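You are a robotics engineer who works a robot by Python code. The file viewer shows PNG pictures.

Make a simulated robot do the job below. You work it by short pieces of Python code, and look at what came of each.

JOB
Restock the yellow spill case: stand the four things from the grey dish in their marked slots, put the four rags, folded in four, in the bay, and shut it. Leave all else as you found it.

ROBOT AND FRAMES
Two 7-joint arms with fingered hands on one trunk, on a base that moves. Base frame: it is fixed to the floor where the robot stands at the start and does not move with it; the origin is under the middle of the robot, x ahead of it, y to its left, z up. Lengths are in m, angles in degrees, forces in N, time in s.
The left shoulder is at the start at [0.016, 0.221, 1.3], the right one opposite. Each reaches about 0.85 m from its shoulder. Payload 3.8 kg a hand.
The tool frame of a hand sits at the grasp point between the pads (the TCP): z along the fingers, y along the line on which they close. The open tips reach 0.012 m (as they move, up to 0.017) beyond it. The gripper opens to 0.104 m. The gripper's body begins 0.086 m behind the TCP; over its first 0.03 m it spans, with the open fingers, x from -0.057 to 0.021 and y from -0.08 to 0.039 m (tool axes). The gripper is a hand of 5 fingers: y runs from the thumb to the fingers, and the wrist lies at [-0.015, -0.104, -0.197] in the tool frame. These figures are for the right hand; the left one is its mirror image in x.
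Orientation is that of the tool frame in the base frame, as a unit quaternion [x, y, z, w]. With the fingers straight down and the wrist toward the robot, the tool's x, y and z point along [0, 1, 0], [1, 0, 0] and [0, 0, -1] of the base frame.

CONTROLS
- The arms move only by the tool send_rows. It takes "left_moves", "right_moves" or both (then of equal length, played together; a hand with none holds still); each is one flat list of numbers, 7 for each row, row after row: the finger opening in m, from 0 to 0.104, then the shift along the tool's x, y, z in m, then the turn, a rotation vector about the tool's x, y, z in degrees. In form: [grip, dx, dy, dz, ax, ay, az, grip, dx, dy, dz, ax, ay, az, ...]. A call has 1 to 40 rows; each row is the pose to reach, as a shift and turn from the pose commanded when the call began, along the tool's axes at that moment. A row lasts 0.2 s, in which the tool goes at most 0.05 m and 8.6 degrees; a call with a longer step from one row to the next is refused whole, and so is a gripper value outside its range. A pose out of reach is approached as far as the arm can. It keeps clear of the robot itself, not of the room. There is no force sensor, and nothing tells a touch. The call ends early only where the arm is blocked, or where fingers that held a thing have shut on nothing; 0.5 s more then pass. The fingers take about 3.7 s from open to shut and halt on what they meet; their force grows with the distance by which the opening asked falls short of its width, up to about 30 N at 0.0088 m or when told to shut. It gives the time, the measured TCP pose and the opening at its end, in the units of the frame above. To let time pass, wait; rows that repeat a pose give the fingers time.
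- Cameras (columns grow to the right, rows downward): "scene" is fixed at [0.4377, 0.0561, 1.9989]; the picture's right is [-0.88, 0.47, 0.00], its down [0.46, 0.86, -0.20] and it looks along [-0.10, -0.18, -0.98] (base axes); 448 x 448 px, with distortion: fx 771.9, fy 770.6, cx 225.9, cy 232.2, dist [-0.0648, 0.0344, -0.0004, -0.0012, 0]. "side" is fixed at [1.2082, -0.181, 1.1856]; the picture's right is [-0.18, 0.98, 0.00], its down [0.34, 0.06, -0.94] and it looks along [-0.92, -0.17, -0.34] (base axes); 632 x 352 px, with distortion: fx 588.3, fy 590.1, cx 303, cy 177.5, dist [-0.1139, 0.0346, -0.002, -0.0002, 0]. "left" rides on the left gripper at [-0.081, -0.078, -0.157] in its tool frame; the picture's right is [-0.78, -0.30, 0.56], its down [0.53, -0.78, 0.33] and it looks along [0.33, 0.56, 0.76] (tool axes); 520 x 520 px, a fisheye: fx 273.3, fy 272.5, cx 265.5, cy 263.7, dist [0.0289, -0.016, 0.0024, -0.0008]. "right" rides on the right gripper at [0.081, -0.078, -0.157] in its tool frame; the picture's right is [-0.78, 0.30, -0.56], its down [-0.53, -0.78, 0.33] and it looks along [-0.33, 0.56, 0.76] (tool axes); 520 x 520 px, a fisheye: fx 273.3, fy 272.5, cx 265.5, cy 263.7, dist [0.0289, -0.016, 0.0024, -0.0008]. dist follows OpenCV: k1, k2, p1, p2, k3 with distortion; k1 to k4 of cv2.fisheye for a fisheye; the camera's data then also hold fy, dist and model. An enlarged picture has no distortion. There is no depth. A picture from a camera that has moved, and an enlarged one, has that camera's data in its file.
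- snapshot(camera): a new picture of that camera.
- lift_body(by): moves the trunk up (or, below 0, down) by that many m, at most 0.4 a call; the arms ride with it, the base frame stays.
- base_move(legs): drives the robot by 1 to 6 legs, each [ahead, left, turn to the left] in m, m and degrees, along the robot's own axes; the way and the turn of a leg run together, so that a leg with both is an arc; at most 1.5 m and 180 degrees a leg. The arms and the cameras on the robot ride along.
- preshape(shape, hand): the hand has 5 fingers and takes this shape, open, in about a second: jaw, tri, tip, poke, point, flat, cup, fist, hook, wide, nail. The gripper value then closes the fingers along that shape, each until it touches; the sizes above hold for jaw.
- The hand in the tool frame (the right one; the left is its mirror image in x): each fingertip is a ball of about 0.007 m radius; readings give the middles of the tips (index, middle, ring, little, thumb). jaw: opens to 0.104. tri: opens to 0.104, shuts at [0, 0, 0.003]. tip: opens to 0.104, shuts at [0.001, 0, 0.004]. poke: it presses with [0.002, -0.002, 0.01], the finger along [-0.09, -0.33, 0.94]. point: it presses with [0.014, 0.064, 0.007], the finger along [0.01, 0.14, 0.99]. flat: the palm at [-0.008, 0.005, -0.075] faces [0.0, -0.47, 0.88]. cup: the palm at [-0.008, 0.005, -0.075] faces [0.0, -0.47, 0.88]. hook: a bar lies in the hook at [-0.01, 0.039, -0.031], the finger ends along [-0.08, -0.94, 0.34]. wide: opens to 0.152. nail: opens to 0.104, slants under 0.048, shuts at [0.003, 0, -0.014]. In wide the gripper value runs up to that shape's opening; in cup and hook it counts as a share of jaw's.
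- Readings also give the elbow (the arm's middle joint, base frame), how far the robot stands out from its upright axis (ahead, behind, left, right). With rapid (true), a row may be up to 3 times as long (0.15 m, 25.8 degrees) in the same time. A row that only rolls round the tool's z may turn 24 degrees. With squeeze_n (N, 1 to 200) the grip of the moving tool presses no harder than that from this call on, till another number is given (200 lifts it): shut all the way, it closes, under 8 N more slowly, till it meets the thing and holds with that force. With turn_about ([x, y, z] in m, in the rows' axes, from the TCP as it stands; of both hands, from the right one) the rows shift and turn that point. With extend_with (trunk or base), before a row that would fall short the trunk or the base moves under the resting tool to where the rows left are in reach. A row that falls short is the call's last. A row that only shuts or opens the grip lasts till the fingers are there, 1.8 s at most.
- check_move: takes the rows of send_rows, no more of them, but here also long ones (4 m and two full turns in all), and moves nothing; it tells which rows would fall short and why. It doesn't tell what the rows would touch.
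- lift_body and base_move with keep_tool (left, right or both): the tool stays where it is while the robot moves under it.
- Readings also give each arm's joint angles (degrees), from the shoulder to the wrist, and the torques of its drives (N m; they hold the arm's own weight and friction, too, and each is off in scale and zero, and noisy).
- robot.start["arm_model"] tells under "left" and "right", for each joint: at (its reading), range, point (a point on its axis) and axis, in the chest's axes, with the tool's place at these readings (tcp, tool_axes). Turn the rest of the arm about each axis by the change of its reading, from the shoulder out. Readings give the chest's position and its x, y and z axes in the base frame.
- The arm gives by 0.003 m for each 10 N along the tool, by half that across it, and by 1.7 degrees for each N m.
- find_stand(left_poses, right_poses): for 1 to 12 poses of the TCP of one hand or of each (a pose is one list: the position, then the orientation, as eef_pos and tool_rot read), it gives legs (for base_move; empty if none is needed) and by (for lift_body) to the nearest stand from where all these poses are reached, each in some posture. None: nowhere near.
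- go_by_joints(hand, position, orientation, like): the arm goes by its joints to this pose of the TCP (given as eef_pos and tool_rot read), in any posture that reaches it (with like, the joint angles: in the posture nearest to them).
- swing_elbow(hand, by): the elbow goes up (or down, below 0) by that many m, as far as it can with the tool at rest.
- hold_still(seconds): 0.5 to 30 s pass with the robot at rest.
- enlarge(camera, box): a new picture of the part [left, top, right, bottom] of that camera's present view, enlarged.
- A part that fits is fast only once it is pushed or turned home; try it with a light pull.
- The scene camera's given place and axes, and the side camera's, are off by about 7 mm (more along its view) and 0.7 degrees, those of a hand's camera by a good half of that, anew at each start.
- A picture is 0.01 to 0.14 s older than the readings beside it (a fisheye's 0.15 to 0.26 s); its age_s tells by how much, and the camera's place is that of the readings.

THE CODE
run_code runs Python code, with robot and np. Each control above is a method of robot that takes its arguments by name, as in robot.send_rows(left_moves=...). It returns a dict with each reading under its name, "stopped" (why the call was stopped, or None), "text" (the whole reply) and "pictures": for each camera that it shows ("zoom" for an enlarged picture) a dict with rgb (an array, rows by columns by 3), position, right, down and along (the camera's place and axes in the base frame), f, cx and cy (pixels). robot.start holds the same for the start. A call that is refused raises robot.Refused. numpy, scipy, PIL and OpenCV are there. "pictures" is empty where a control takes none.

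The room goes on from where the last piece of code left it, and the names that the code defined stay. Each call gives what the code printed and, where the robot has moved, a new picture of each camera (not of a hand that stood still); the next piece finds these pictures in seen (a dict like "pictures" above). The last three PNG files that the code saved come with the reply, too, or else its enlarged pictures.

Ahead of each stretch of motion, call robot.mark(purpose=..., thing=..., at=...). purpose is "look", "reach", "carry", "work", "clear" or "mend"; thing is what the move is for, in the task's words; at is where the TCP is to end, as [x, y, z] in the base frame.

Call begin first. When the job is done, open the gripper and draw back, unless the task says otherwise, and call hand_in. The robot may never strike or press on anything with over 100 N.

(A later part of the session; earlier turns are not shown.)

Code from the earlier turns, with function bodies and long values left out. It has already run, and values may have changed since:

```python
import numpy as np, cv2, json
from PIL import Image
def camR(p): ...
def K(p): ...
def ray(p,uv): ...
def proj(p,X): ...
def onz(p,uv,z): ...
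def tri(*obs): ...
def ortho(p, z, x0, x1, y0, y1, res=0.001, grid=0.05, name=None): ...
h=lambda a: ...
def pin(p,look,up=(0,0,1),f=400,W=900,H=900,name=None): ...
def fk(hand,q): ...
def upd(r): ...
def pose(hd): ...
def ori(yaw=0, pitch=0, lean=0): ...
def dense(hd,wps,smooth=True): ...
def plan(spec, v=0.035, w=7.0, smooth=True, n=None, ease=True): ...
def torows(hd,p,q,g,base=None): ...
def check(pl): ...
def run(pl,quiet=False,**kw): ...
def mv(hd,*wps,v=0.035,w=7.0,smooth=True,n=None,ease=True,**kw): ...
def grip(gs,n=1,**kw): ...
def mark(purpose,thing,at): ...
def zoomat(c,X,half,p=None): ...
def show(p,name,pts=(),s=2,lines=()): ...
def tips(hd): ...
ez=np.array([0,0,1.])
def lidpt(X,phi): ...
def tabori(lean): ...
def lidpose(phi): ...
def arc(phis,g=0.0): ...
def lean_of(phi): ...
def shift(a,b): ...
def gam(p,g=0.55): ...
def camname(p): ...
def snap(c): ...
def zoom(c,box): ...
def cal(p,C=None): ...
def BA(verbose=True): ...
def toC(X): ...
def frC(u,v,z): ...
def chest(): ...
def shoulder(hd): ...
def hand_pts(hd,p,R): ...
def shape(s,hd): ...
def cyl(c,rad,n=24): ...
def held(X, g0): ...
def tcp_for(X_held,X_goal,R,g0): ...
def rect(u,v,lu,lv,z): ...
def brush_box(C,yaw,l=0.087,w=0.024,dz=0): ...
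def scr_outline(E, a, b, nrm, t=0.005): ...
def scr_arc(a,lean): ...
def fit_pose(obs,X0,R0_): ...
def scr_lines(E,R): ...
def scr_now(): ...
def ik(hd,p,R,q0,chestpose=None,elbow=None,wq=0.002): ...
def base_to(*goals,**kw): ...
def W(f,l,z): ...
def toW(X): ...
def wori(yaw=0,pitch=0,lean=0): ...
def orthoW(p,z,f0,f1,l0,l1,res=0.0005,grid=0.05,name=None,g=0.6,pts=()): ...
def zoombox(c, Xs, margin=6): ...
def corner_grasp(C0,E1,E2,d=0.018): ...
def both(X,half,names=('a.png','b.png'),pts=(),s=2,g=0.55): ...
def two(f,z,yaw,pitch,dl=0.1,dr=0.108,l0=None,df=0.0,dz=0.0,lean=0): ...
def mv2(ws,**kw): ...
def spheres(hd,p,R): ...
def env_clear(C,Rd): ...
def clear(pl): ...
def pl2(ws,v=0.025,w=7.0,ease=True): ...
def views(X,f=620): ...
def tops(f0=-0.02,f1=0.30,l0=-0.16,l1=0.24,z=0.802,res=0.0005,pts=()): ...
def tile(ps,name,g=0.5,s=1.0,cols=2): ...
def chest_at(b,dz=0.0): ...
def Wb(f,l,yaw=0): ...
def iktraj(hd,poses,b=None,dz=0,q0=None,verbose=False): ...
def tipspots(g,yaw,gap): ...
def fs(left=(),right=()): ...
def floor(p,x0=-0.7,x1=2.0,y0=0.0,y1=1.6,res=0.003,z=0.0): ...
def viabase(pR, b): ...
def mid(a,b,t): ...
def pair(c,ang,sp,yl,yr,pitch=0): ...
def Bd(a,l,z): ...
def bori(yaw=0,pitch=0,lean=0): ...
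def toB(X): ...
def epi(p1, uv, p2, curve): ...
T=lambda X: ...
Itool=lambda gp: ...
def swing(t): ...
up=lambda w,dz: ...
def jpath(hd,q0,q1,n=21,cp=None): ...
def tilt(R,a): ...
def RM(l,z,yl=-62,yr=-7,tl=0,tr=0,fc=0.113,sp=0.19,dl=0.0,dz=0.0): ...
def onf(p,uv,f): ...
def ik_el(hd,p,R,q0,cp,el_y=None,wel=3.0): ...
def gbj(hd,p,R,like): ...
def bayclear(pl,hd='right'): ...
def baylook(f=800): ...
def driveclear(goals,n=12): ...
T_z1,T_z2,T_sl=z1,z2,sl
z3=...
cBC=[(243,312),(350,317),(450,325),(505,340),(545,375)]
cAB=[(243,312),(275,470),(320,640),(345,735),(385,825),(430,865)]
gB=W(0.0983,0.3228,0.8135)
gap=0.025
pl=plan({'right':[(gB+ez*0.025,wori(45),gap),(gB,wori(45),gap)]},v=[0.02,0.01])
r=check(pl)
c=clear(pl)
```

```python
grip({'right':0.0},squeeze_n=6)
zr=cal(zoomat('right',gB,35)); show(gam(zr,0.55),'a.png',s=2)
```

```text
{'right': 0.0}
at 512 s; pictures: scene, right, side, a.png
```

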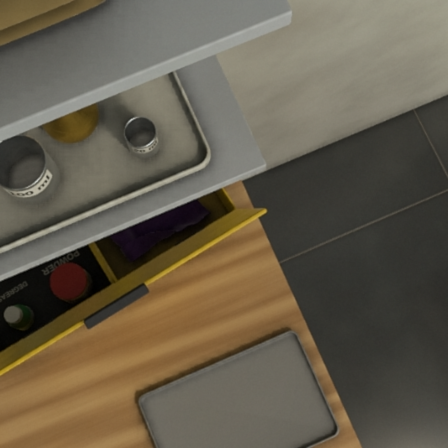

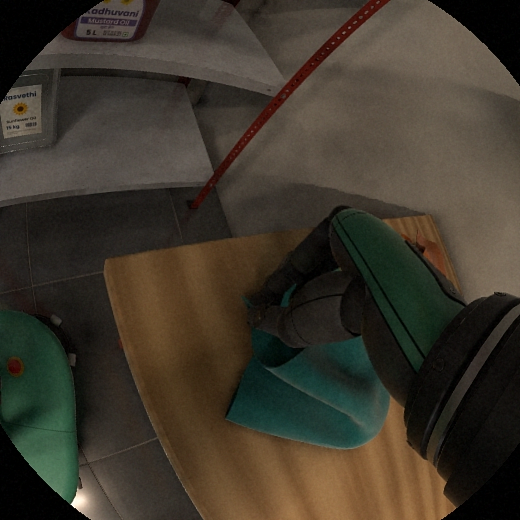

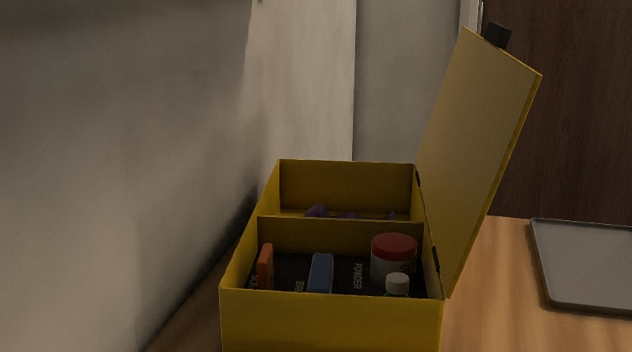

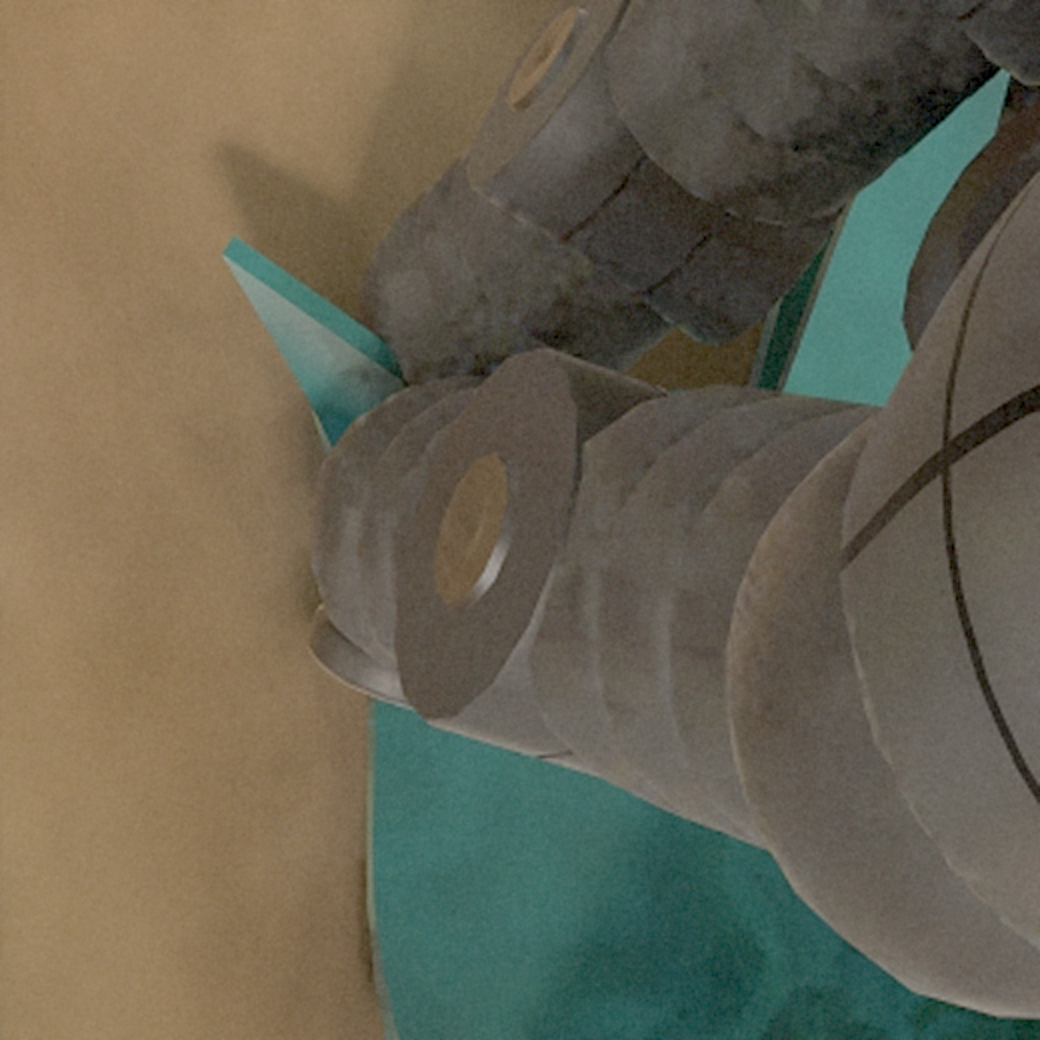

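```python
pl=plan({'right':[(W(0.085,0.318,0.84),wori(40,5),0.0),(W(0.03,0.305,0.86),wori(25,20),0.0),(W(0.028,0.305,0.86),wori(25,22),0.0)],
         'left':[(W(0.19,0.255,1.03),wori(-75),0.033),(W(0.235,0.305,0.95),wori(-45),0.033),(W(0.24,0.315,0.89),wori(-35),0.033)]},v=0.025,w=8)
r=check(pl); c=clear(pl)
for yw in (-20,-30,-45):
    print(yw); clear({'left':([W(0.235,0.312,0.813)],[wori(yw)],[0.03]),'right':([pl['right'][0][-1]],[pl['right'][1][-1]],[0])})
```

```text
every row is in reach
left fingertips at the last pose, as now bent (base frame): [[1.159, -0.077, 0.886], [1.182, -0.061, 0.937], [1.197, -0.07, 0.945], [1.206, -0.076, 0.952], [1.188, -0.041, 0.887]]
right fingertips at the last pose, as now bent (base frame): [[1.183, 0.148, 0.858], [1.162, 0.172, 0.907], [1.145, 0.171, 0.913], [1.134, 0.17, 0.919], [1.176, 0.158, 0.854]]
clear {'lid': 0.332, 'shelf': 0.116, 'wall': 0.344, 'case': 0.407, 'hands': 0.073}
-20
clear {'lid': 0.407, 'shelf': 0.263, 'wall': 0.356, 'case': 0.416, 'hands': 0.044}
-30
clear {'lid': 0.407, 'shelf': 0.256, 'wall': 0.351, 'case': 0.412, 'hands': 0.038}
-45
clear {'lid': 0.403, 'shelf': 0.244, 'wall': 0.347, 'case': 0.408, 'hands': 0.044}
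at 512 s; pictures: scene, side
```

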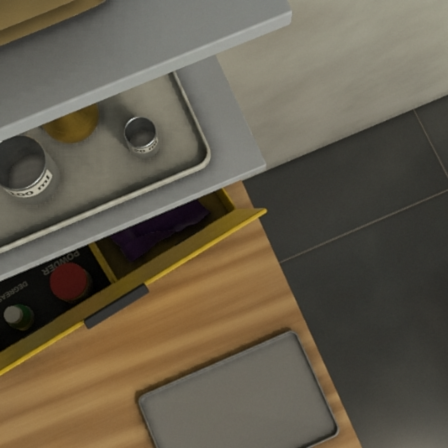

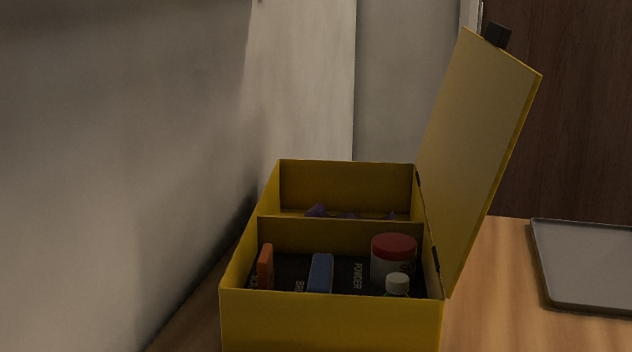

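```python
pl=plan({'right':[(W(0.087,0.319,0.838),wori(40,5),0.0),(W(0.042,0.307,0.86),wori(25,20),0.0),(W(0.038,0.305,0.86),wori(25,22),0.0)],
         'left':[(W(0.19,0.255,1.03),wori(-75),0.033),(W(0.235,0.305,0.95),wori(-45),0.033),(W(0.24,0.315,0.885),wori(-35),0.033)]},v=0.028,w=8)
mark('reach','teal rag',pl['left'][0][-1]); run(pl,squeeze_n=6)
z5=cal(zoomat('left',W(0.23,0.31,0.81),50)); show(gam(z5,0.55),'a.png',s=2)
z6=cal(zoomat('right',W(0.23,0.31,0.81),35)); show(gam(z6,0.55),'b.png',s=2)
z7=cal(zoomat('left',W(0.08,0.29,0.83),70)); show(gam(z7,0.55),'c.png',s=2)
```

```text
right rows 9 at [1.1787 0.1434 0.8602] err mm [0.1 0.4 0.2] deg 0.4 grip 0.0 elbow [0.8812, 0.5391, 1.01] q [20.5, 13.8, -69.7, 100.4, -8.7, -41.8, 37.0]
left rows 9 at [ 1.1738 -0.0594  0.8846] err mm [ 0.1 -0.2 -0.4] deg 0.3 grip 0.0337 elbow [1.4778, 0.2521, 1.0731] q [21.8, 40.0, -25.6, 93.2, 38.3, -58.3, 9.3]
at 514 s; pictures: scene, right, left, side, a.png, b.png, c.png
```

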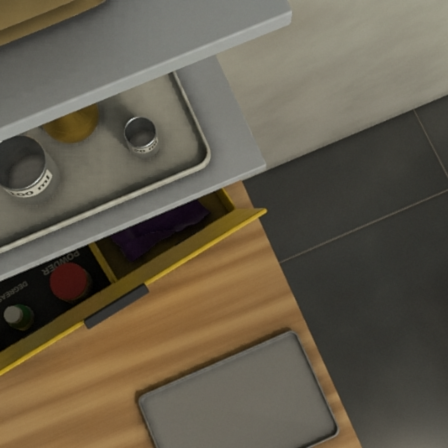

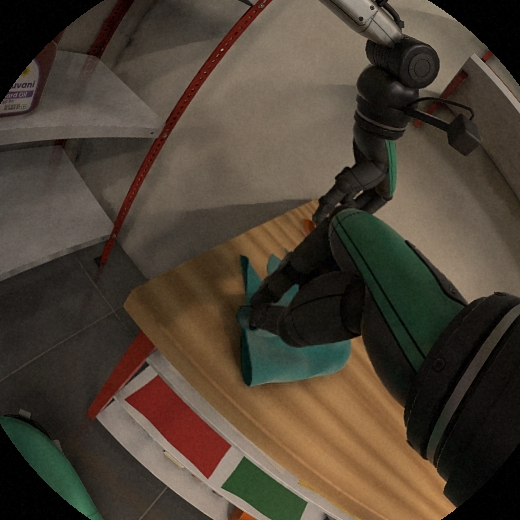

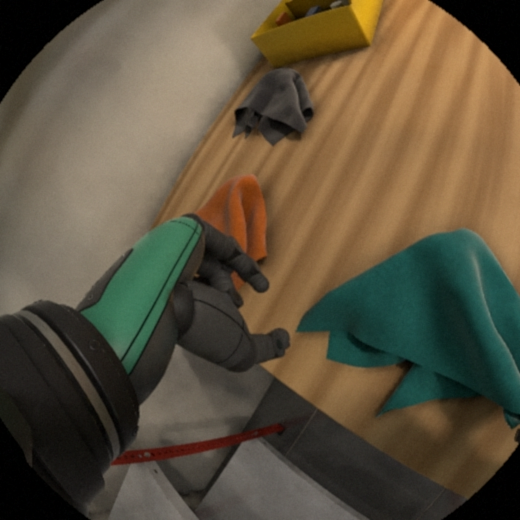

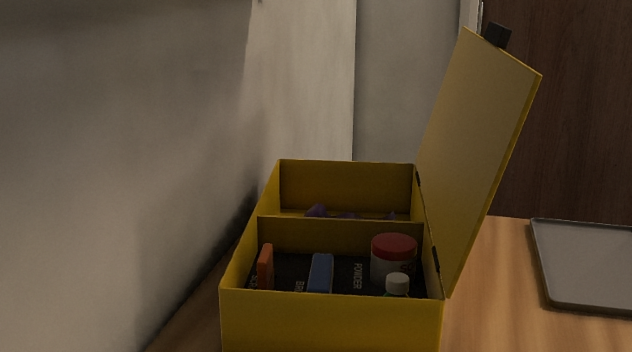

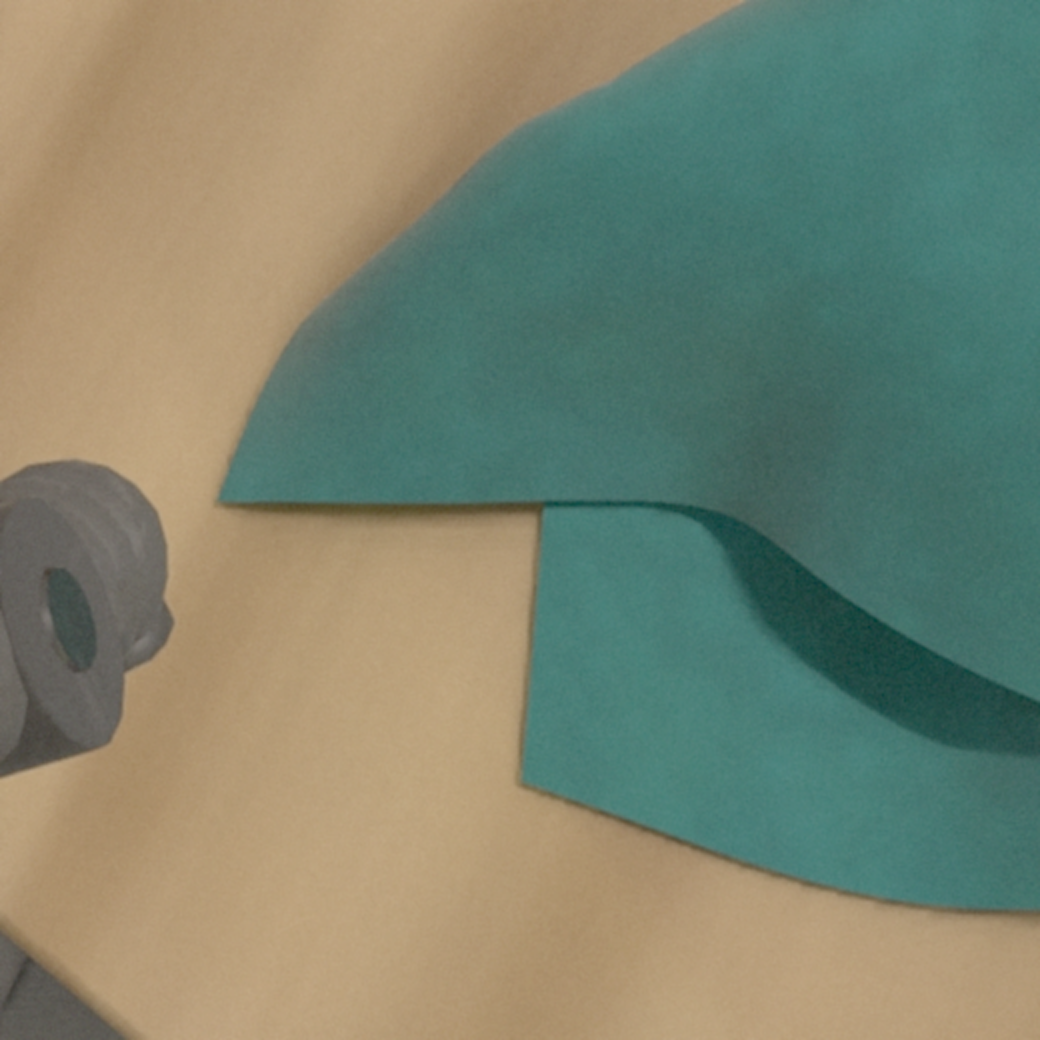

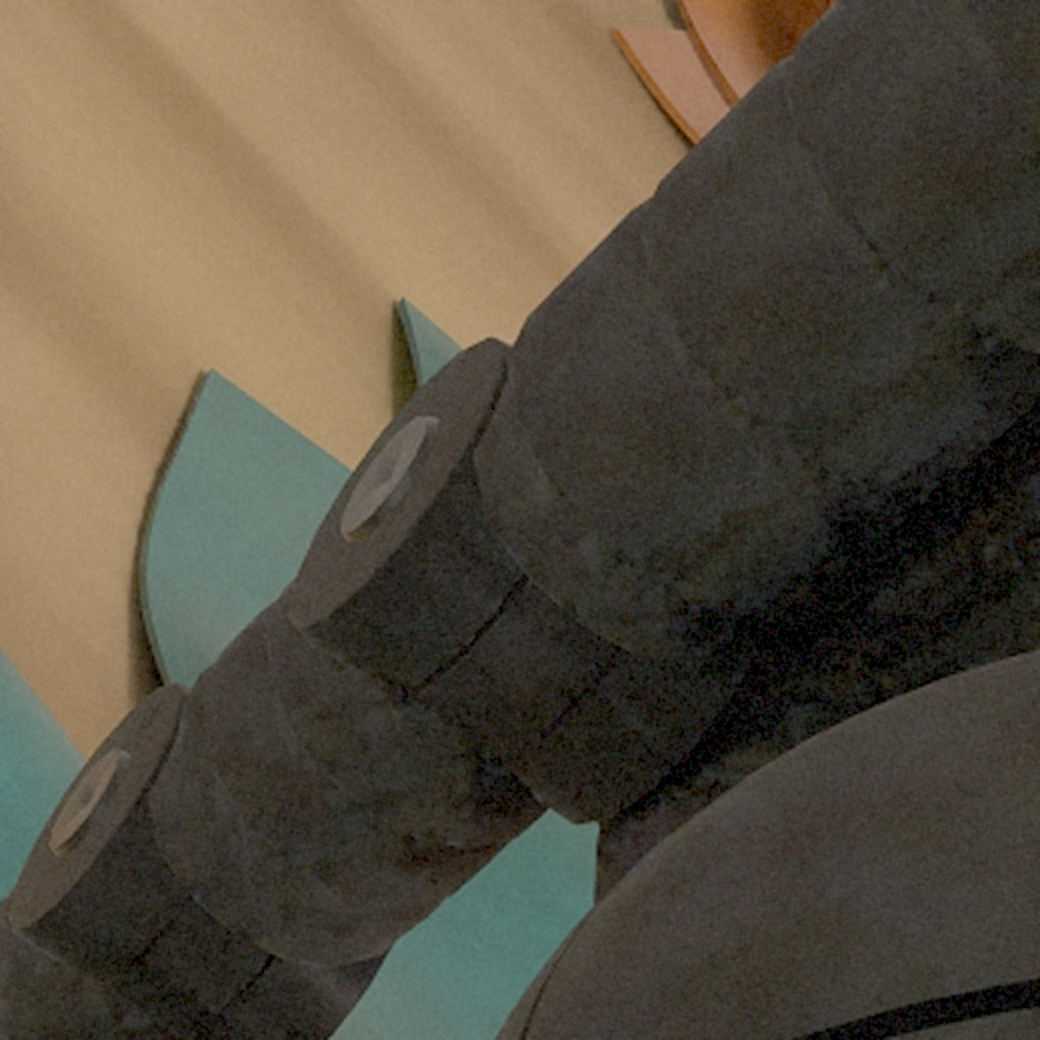

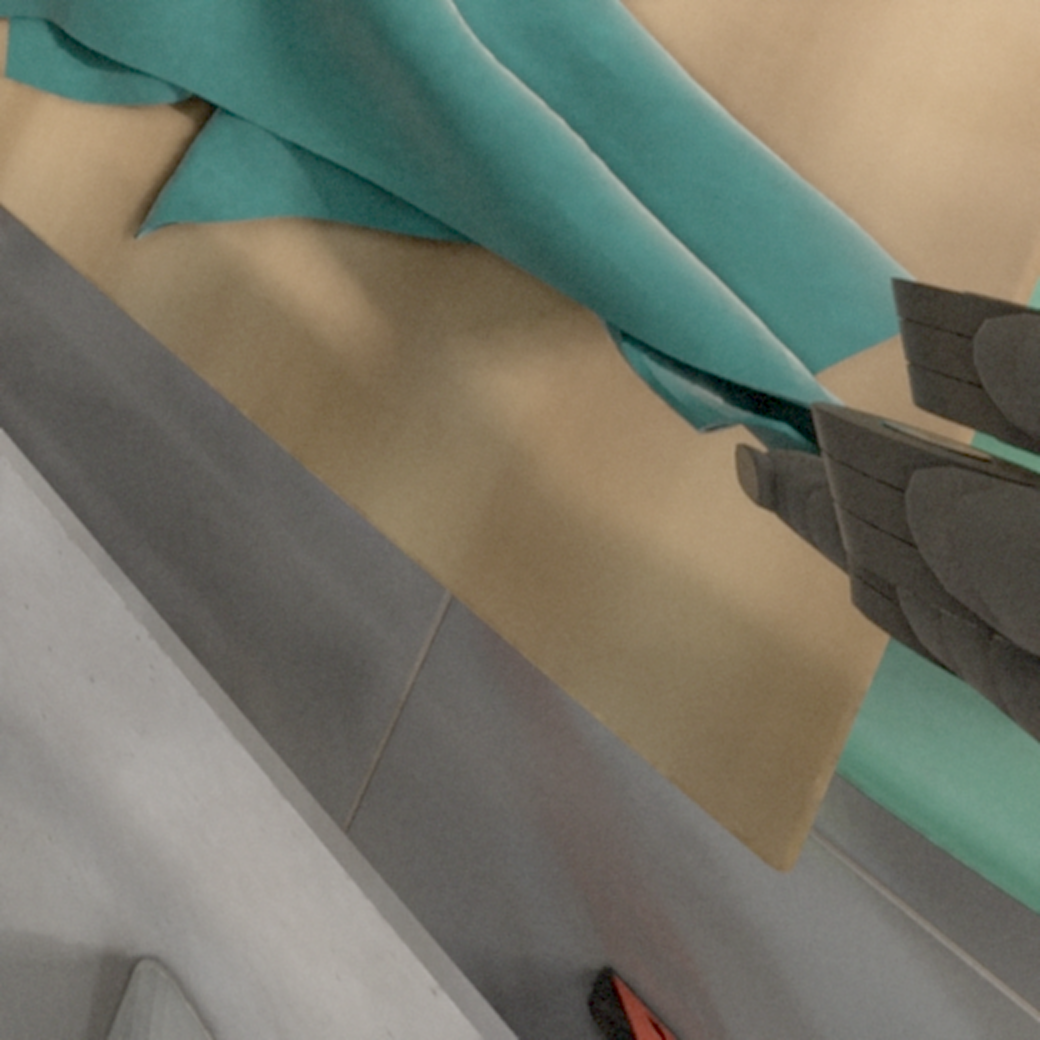

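```python
a=orthoW(z5,0.803,0.19,0.28,0.25,0.35,res=0.00014,grid=0.01); b=orthoW(T_z1,0.803,0.19,0.28,0.25,0.35,res=0.00014,grid=0.01)
Image.fromarray(np.hstack([a,b])).save('a.png'); print(toW(z5['position']),toW(z6['position']))
for n,a,b in [('A',(219,501),(402,298)),('D',(522,780),(208,369))]:
    X,res=tri((z5,h(a)),(z6,h(b))); print(n,toW(X),res,toW(onz(z5,h(a),0.803)))
sr=cal(snap('right')); q=pin(sr,W(0.15,0.28,0.82)-sr['position'],f=900,W=800,H=800); show(gam(q),'b.png',s=1)
```

```text
[0.1256 0.2954 1.0459] [-0.1183  0.3196  0.9758]
A [0.2558 0.3302 0.8036] [0.0002 0.0002] [0.256  0.3305 0.803 ]
D [0.2139 0.3368 0.8027] [0.0002 0.0002] [0.2137 0.337  0.803 ]
at 514 s; pictures: a.png, b.png
```

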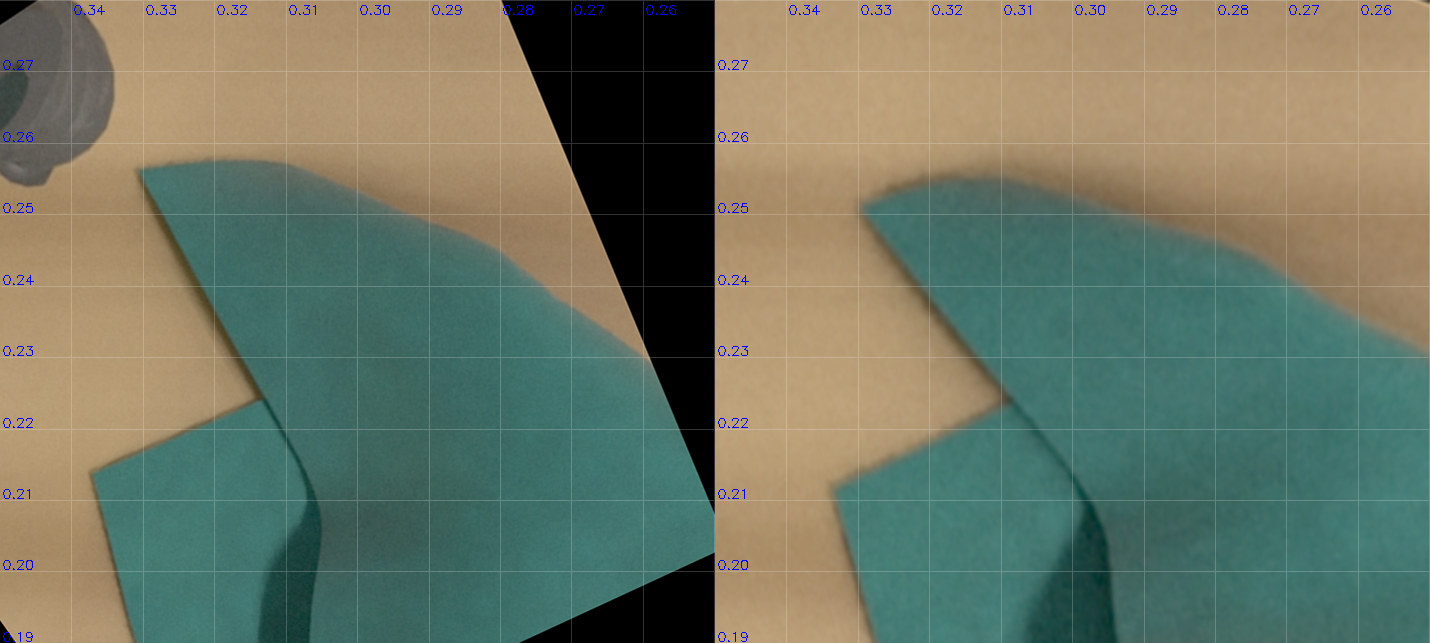

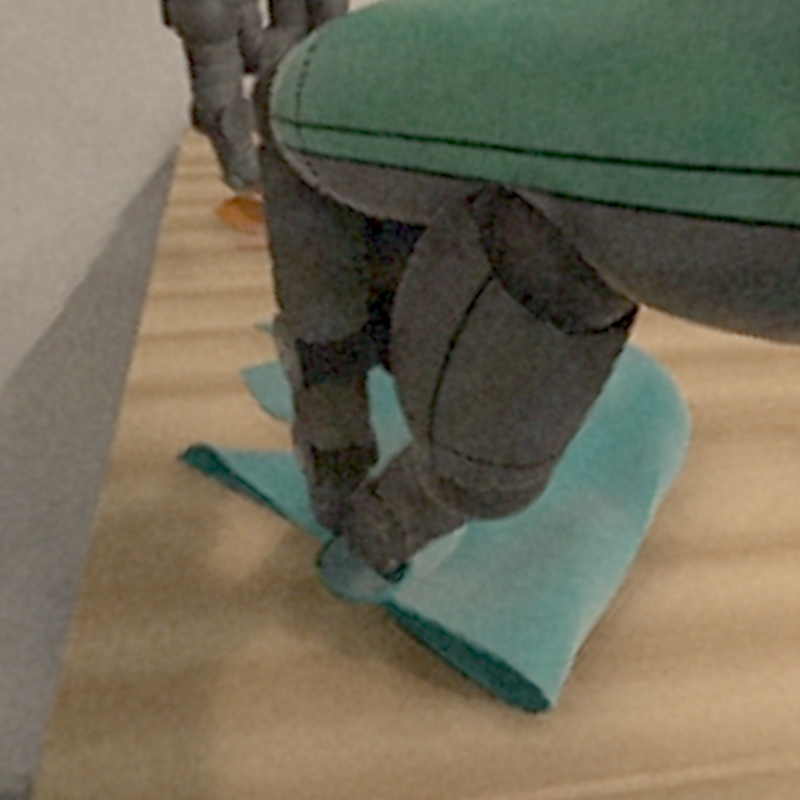

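```python
gA=W(0.246,0.3045,0.8128); gap=0.023
pl=plan({'left':[(gA+ez*0.025,wori(-28),gap),(gA,wori(-28),gap)]},v=[0.02,0.01])
r=check(pl); c=clear(pl)
if 'every row' in r['text']:
    mark('reach','teal rag',gA); run(pl)
    zl=cal(zoomat('left',gA,35)); show(gam(zl,0.55),'a.png',s=2)
```

```text
every row is in reach
left fingertips at the last pose, as now bent (base frame): [[1.15, -0.083, 0.809], [1.171, -0.065, 0.86], [1.187, -0.072, 0.868], [1.197, -0.077, 0.875], [1.175, -0.044, 0.81]]
clear {'lid': 0.398, 'shelf': 0.203, 'wall': 0.341, 'case': 0.403, 'hands': 0.039}
left rows 6 at [ 1.1622 -0.0642  0.814 ] err mm [-0.6  0.2  1.2] deg 0.5 grip 0.025 elbow [1.4461, 0.2609, 1.0519] q [21.5, 32.4, -28.1, 82.1, 28.5, -51.2, 15.0]
at 515 s; pictures: scene, left, side, a.png
```

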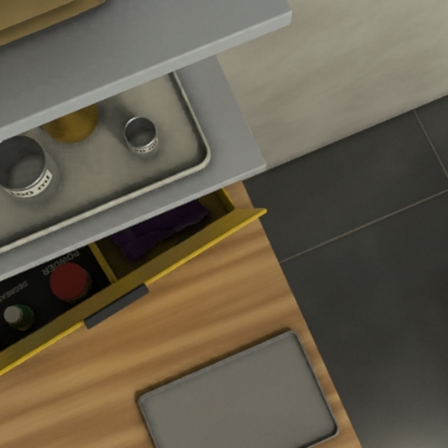

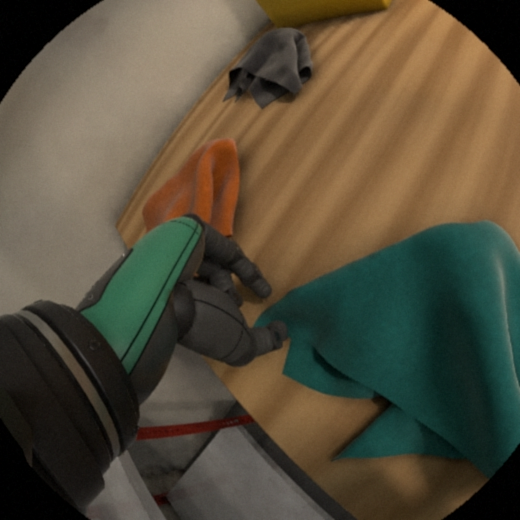

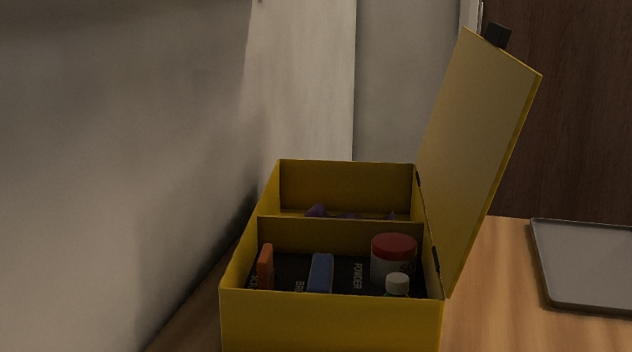

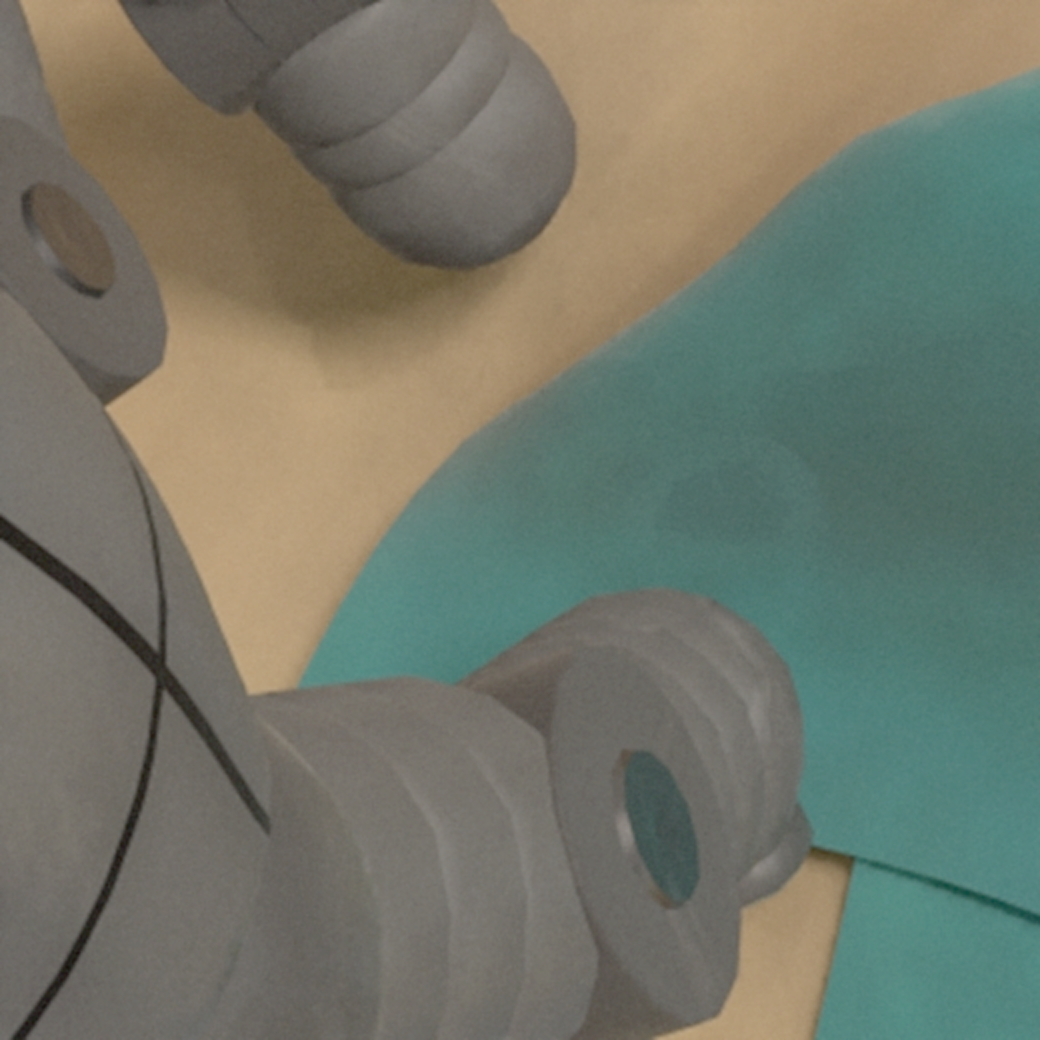

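```python
grip({'left':0.0},squeeze_n=6)
zl=cal(zoomat('left',gA,35)); show(gam(zl,0.55),'a.png',s=2)
sr=cal(snap('right')); zr=cal(zoomat('right',gA+ez*0.01,25)); show(gam(zr),'b.png',s=2)
```

```text
{'left': 0.0}
at 517 s; pictures: scene, left, side, a.png, b.png
```

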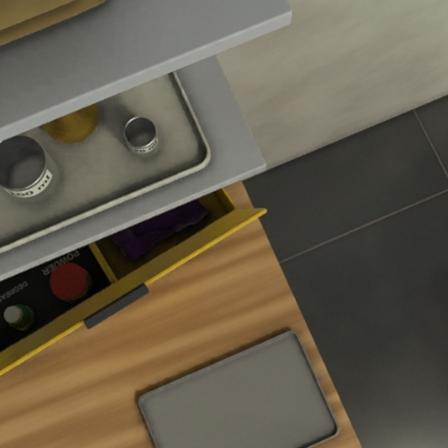

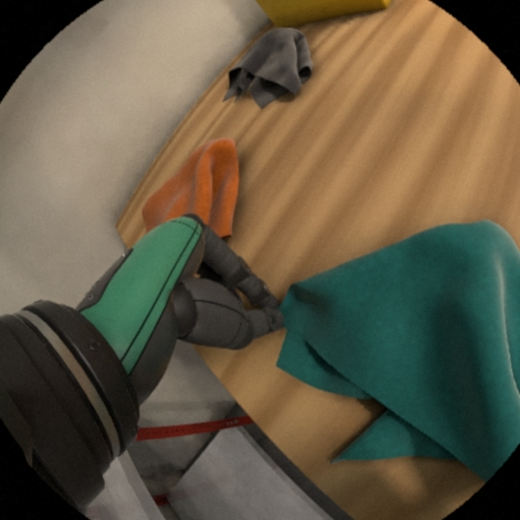

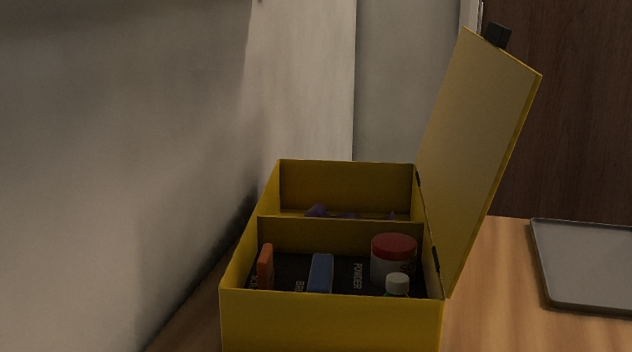

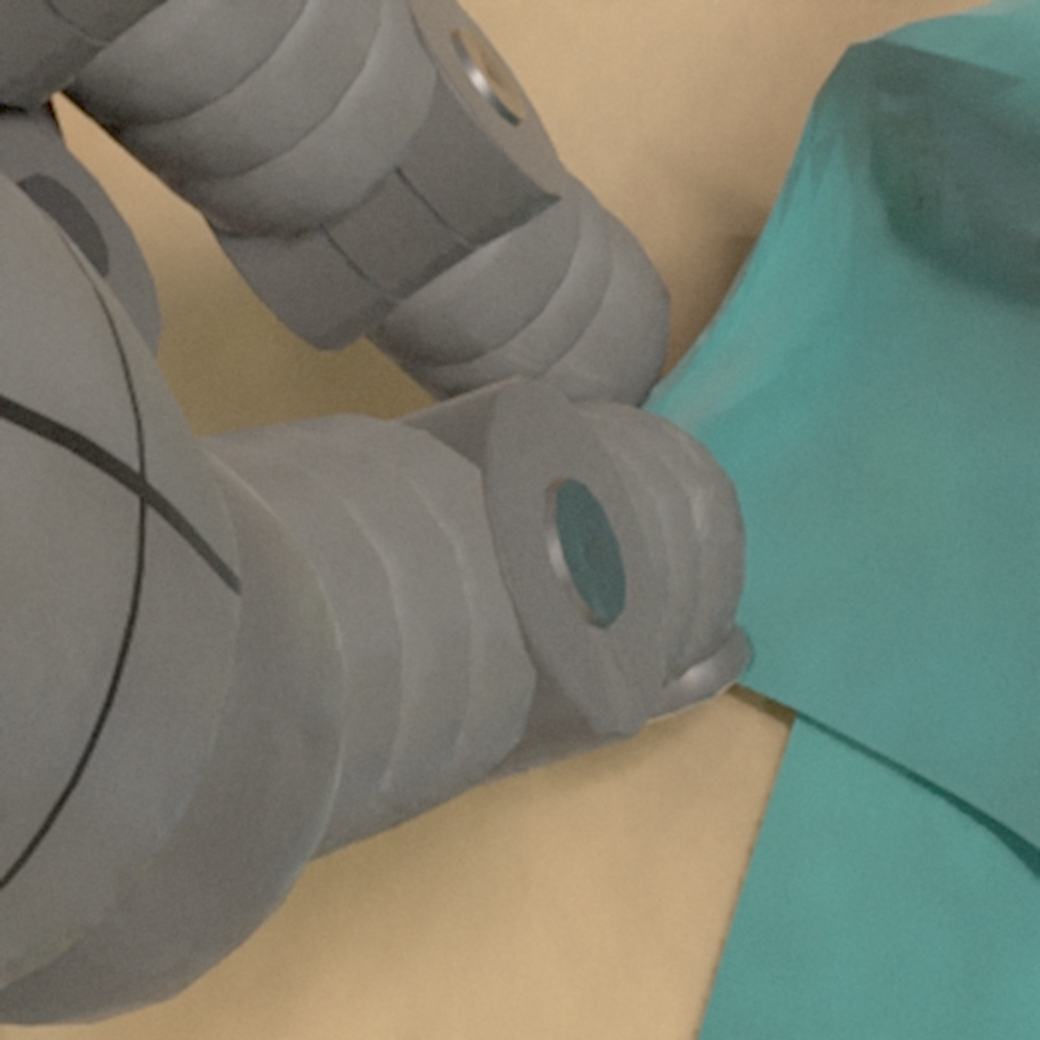

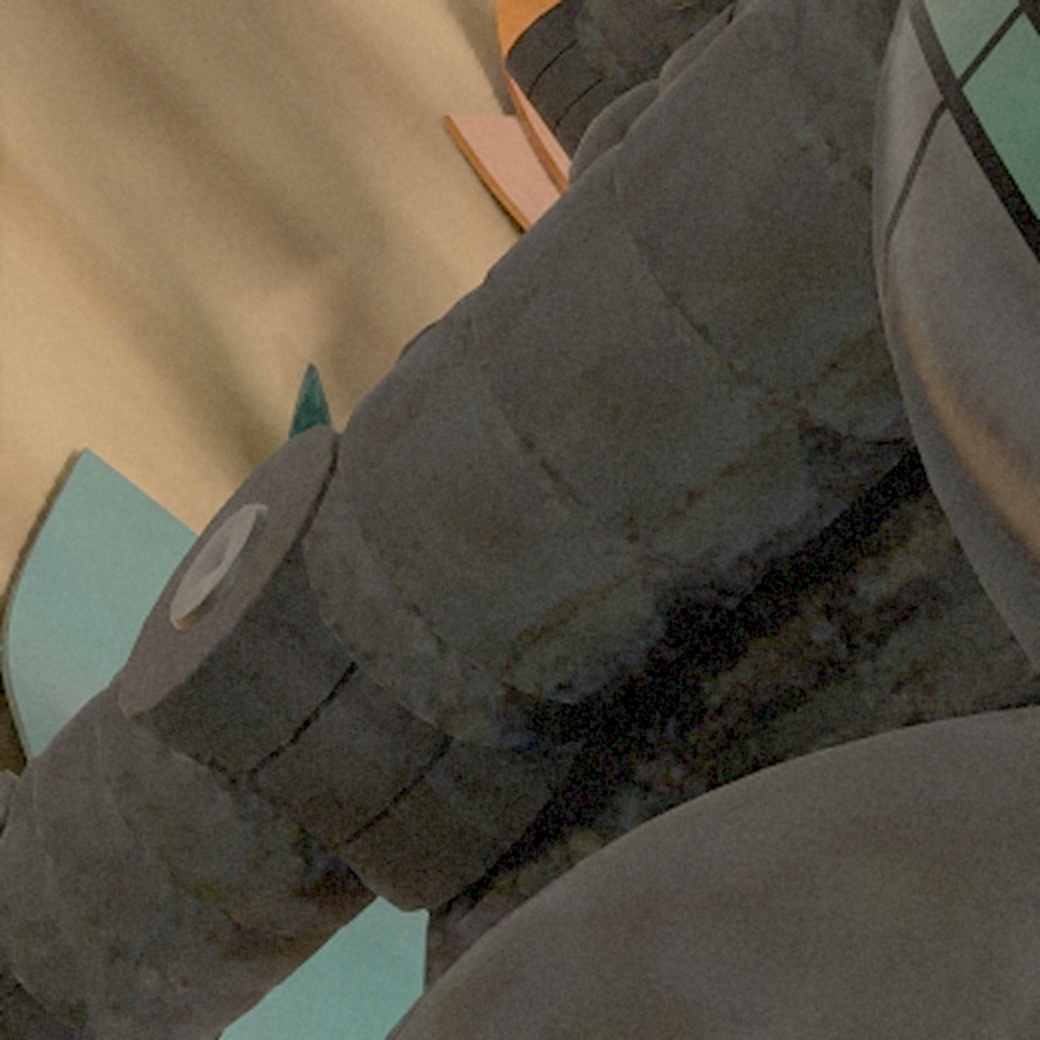

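```python
ws=[((W(0.243,0.303,0.86),wori(-35),0.0),(W(0.03,0.30,0.885),wori(22,18),0.0)),
    ((W(0.228,0.285,0.97),wori(-55),0.0),(W(0.002,0.285,0.975),wori(14,14),0.0)),
    ((W(0.218,0.27,1.095),wori(-68),0.0),(W(-0.01,0.27,1.095),wori(8,12),0.0))]
pl=pl2(ws,v=[0.015,0.025,0.025]); r=check(pl); c=clear(pl)
if 'every row' in r['text'] and min(c.values())>0.01:
    mark('carry','teal rag',pl['left'][0][-1]); run(pl,squeeze_n=6); upd(robot.hold_still(seconds=1.0))
    ql,qr=views(W(0.1,0.27,0.97),f=620)
```

```text
every row is in reach
left fingertips at the last pose, as now bent (base frame): [[1.126, -0.033, 1.089], [1.135, -0.042, 1.144], [1.144, -0.056, 1.152], [1.149, -0.066, 1.158], [1.139, -0.031, 1.09]]
right fingertips at the last pose, as now bent (base frame): [[1.149, 0.19, 1.092], [1.137, 0.209, 1.152], [1.12, 0.211, 1.157], [1.108, 0.213, 1.162], [1.144, 0.2, 1.091]]
clear {'lid': 0.364, 'shelf': 0.099, 'wall': 0.34, 'case': 0.399, 'hands': 0.041}
left rows 14 at [ 1.1303 -0.0342  1.0931] err mm [-0.2 -0.3 -1.9] deg 0.2 grip 0.0 elbow [1.451, 0.1809, 1.1409] q [47.0, 41.4, -25.3, 96.6, 68.2, -84.8, -16.7]
right rows 14 at [1.1462 0.1944 1.0947] err mm [-1.   0.9 -0.3] deg 0.4 grip 0.0 elbow [0.9331, 0.4668, 1.029] q [28.7, -1.9, -59.3, 129.7, -4.6, -103.2, 33.1]
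at 522 s; pictures: scene, right, left, side, a.png, b.png
```

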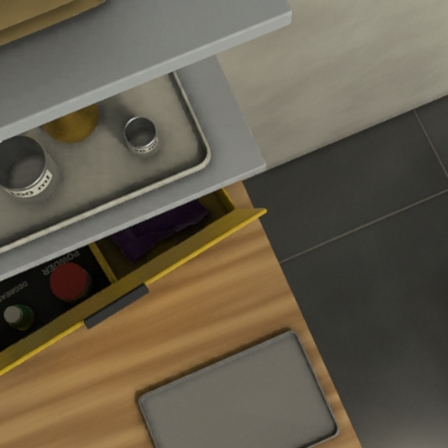

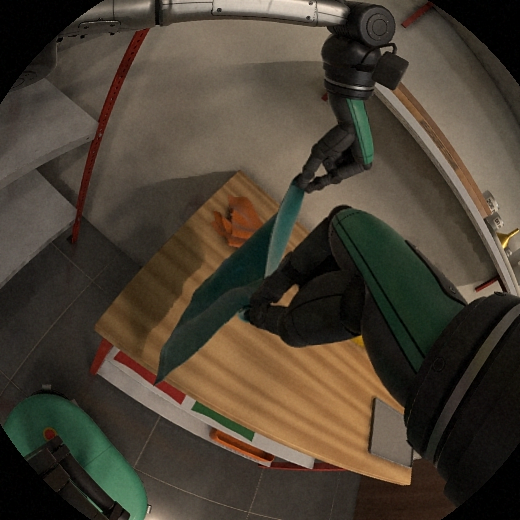

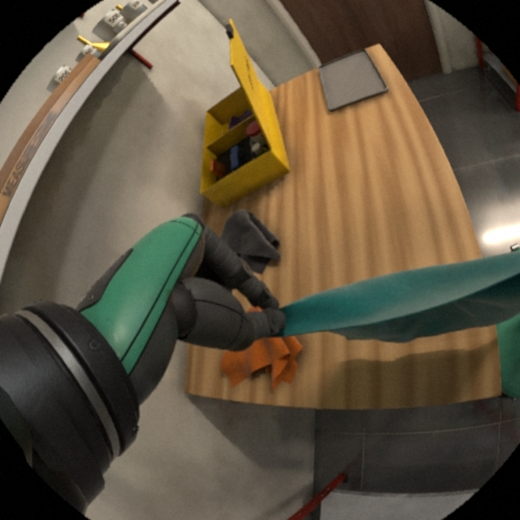

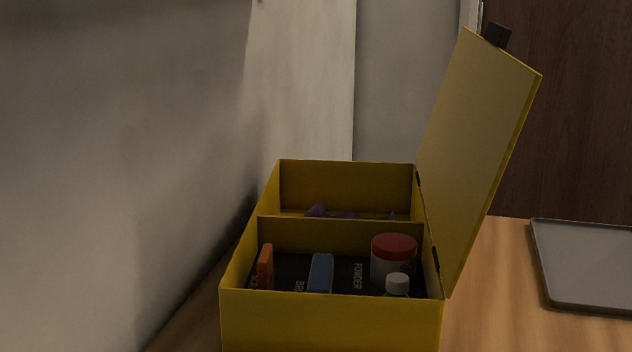

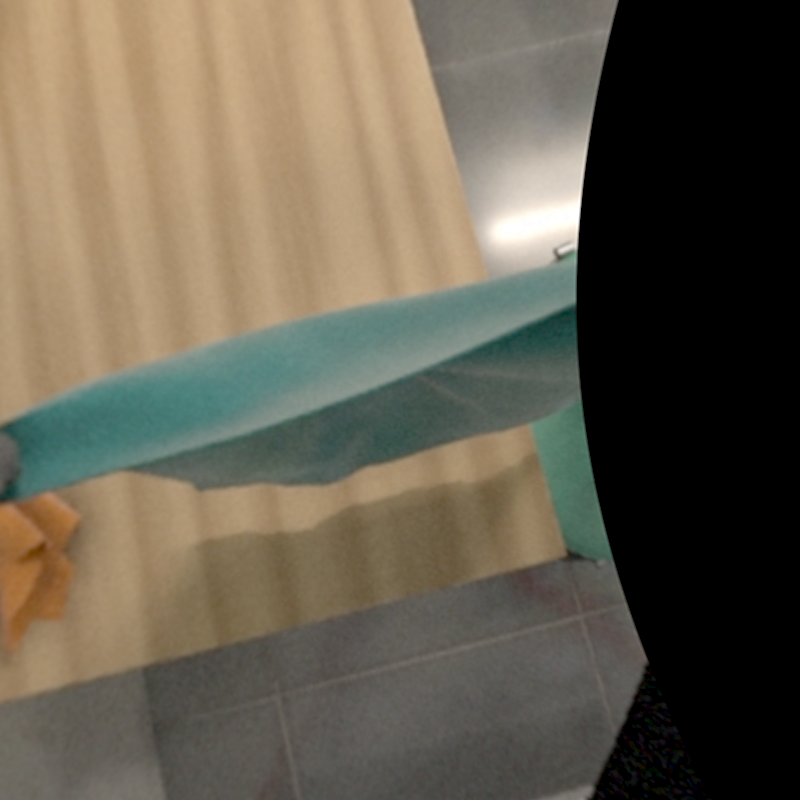

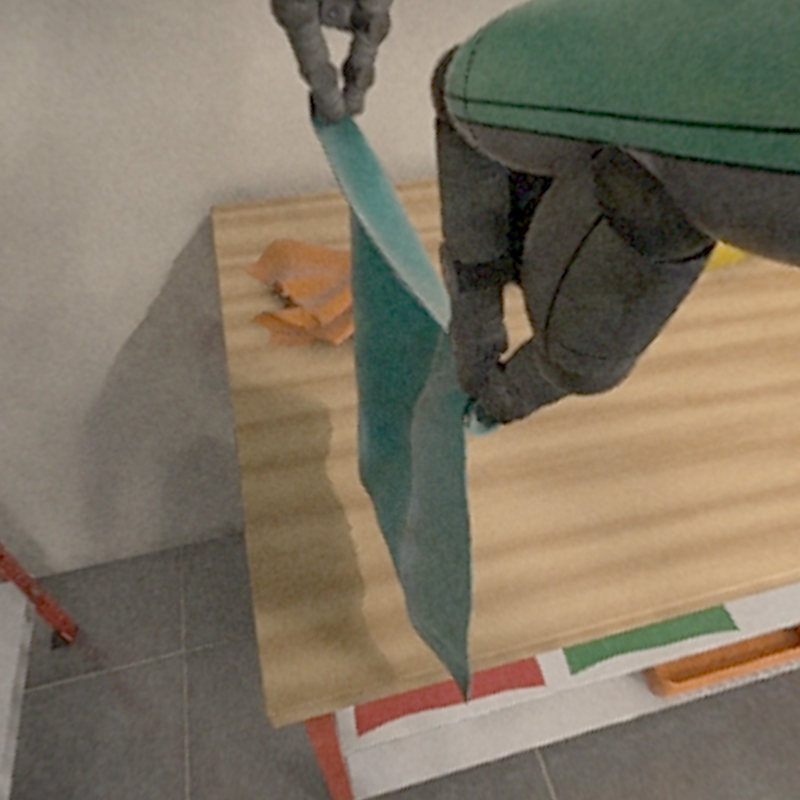

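```python
zr=cal(zoomat('right',W(0.03,0.27,1.0),85)); show(gam(zr,0.5),'a.png',s=2)
zl=cal(zoomat('left',W(0.17,0.27,0.95),75)); show(gam(zl,0.5),'b.png',s=2)
zr2=cal(zoomat('right',W(0.22,0.27,1.0),55)); show(gam(zr2,0.5),'c.png',s=2)
print(toW(zl['position']),toW(zr['position']))
```

```text
[0.1114 0.3147 1.2546] [-0.1353  0.3319  1.2305]
at 523 s; pictures: a.png, b.png, c.png
```

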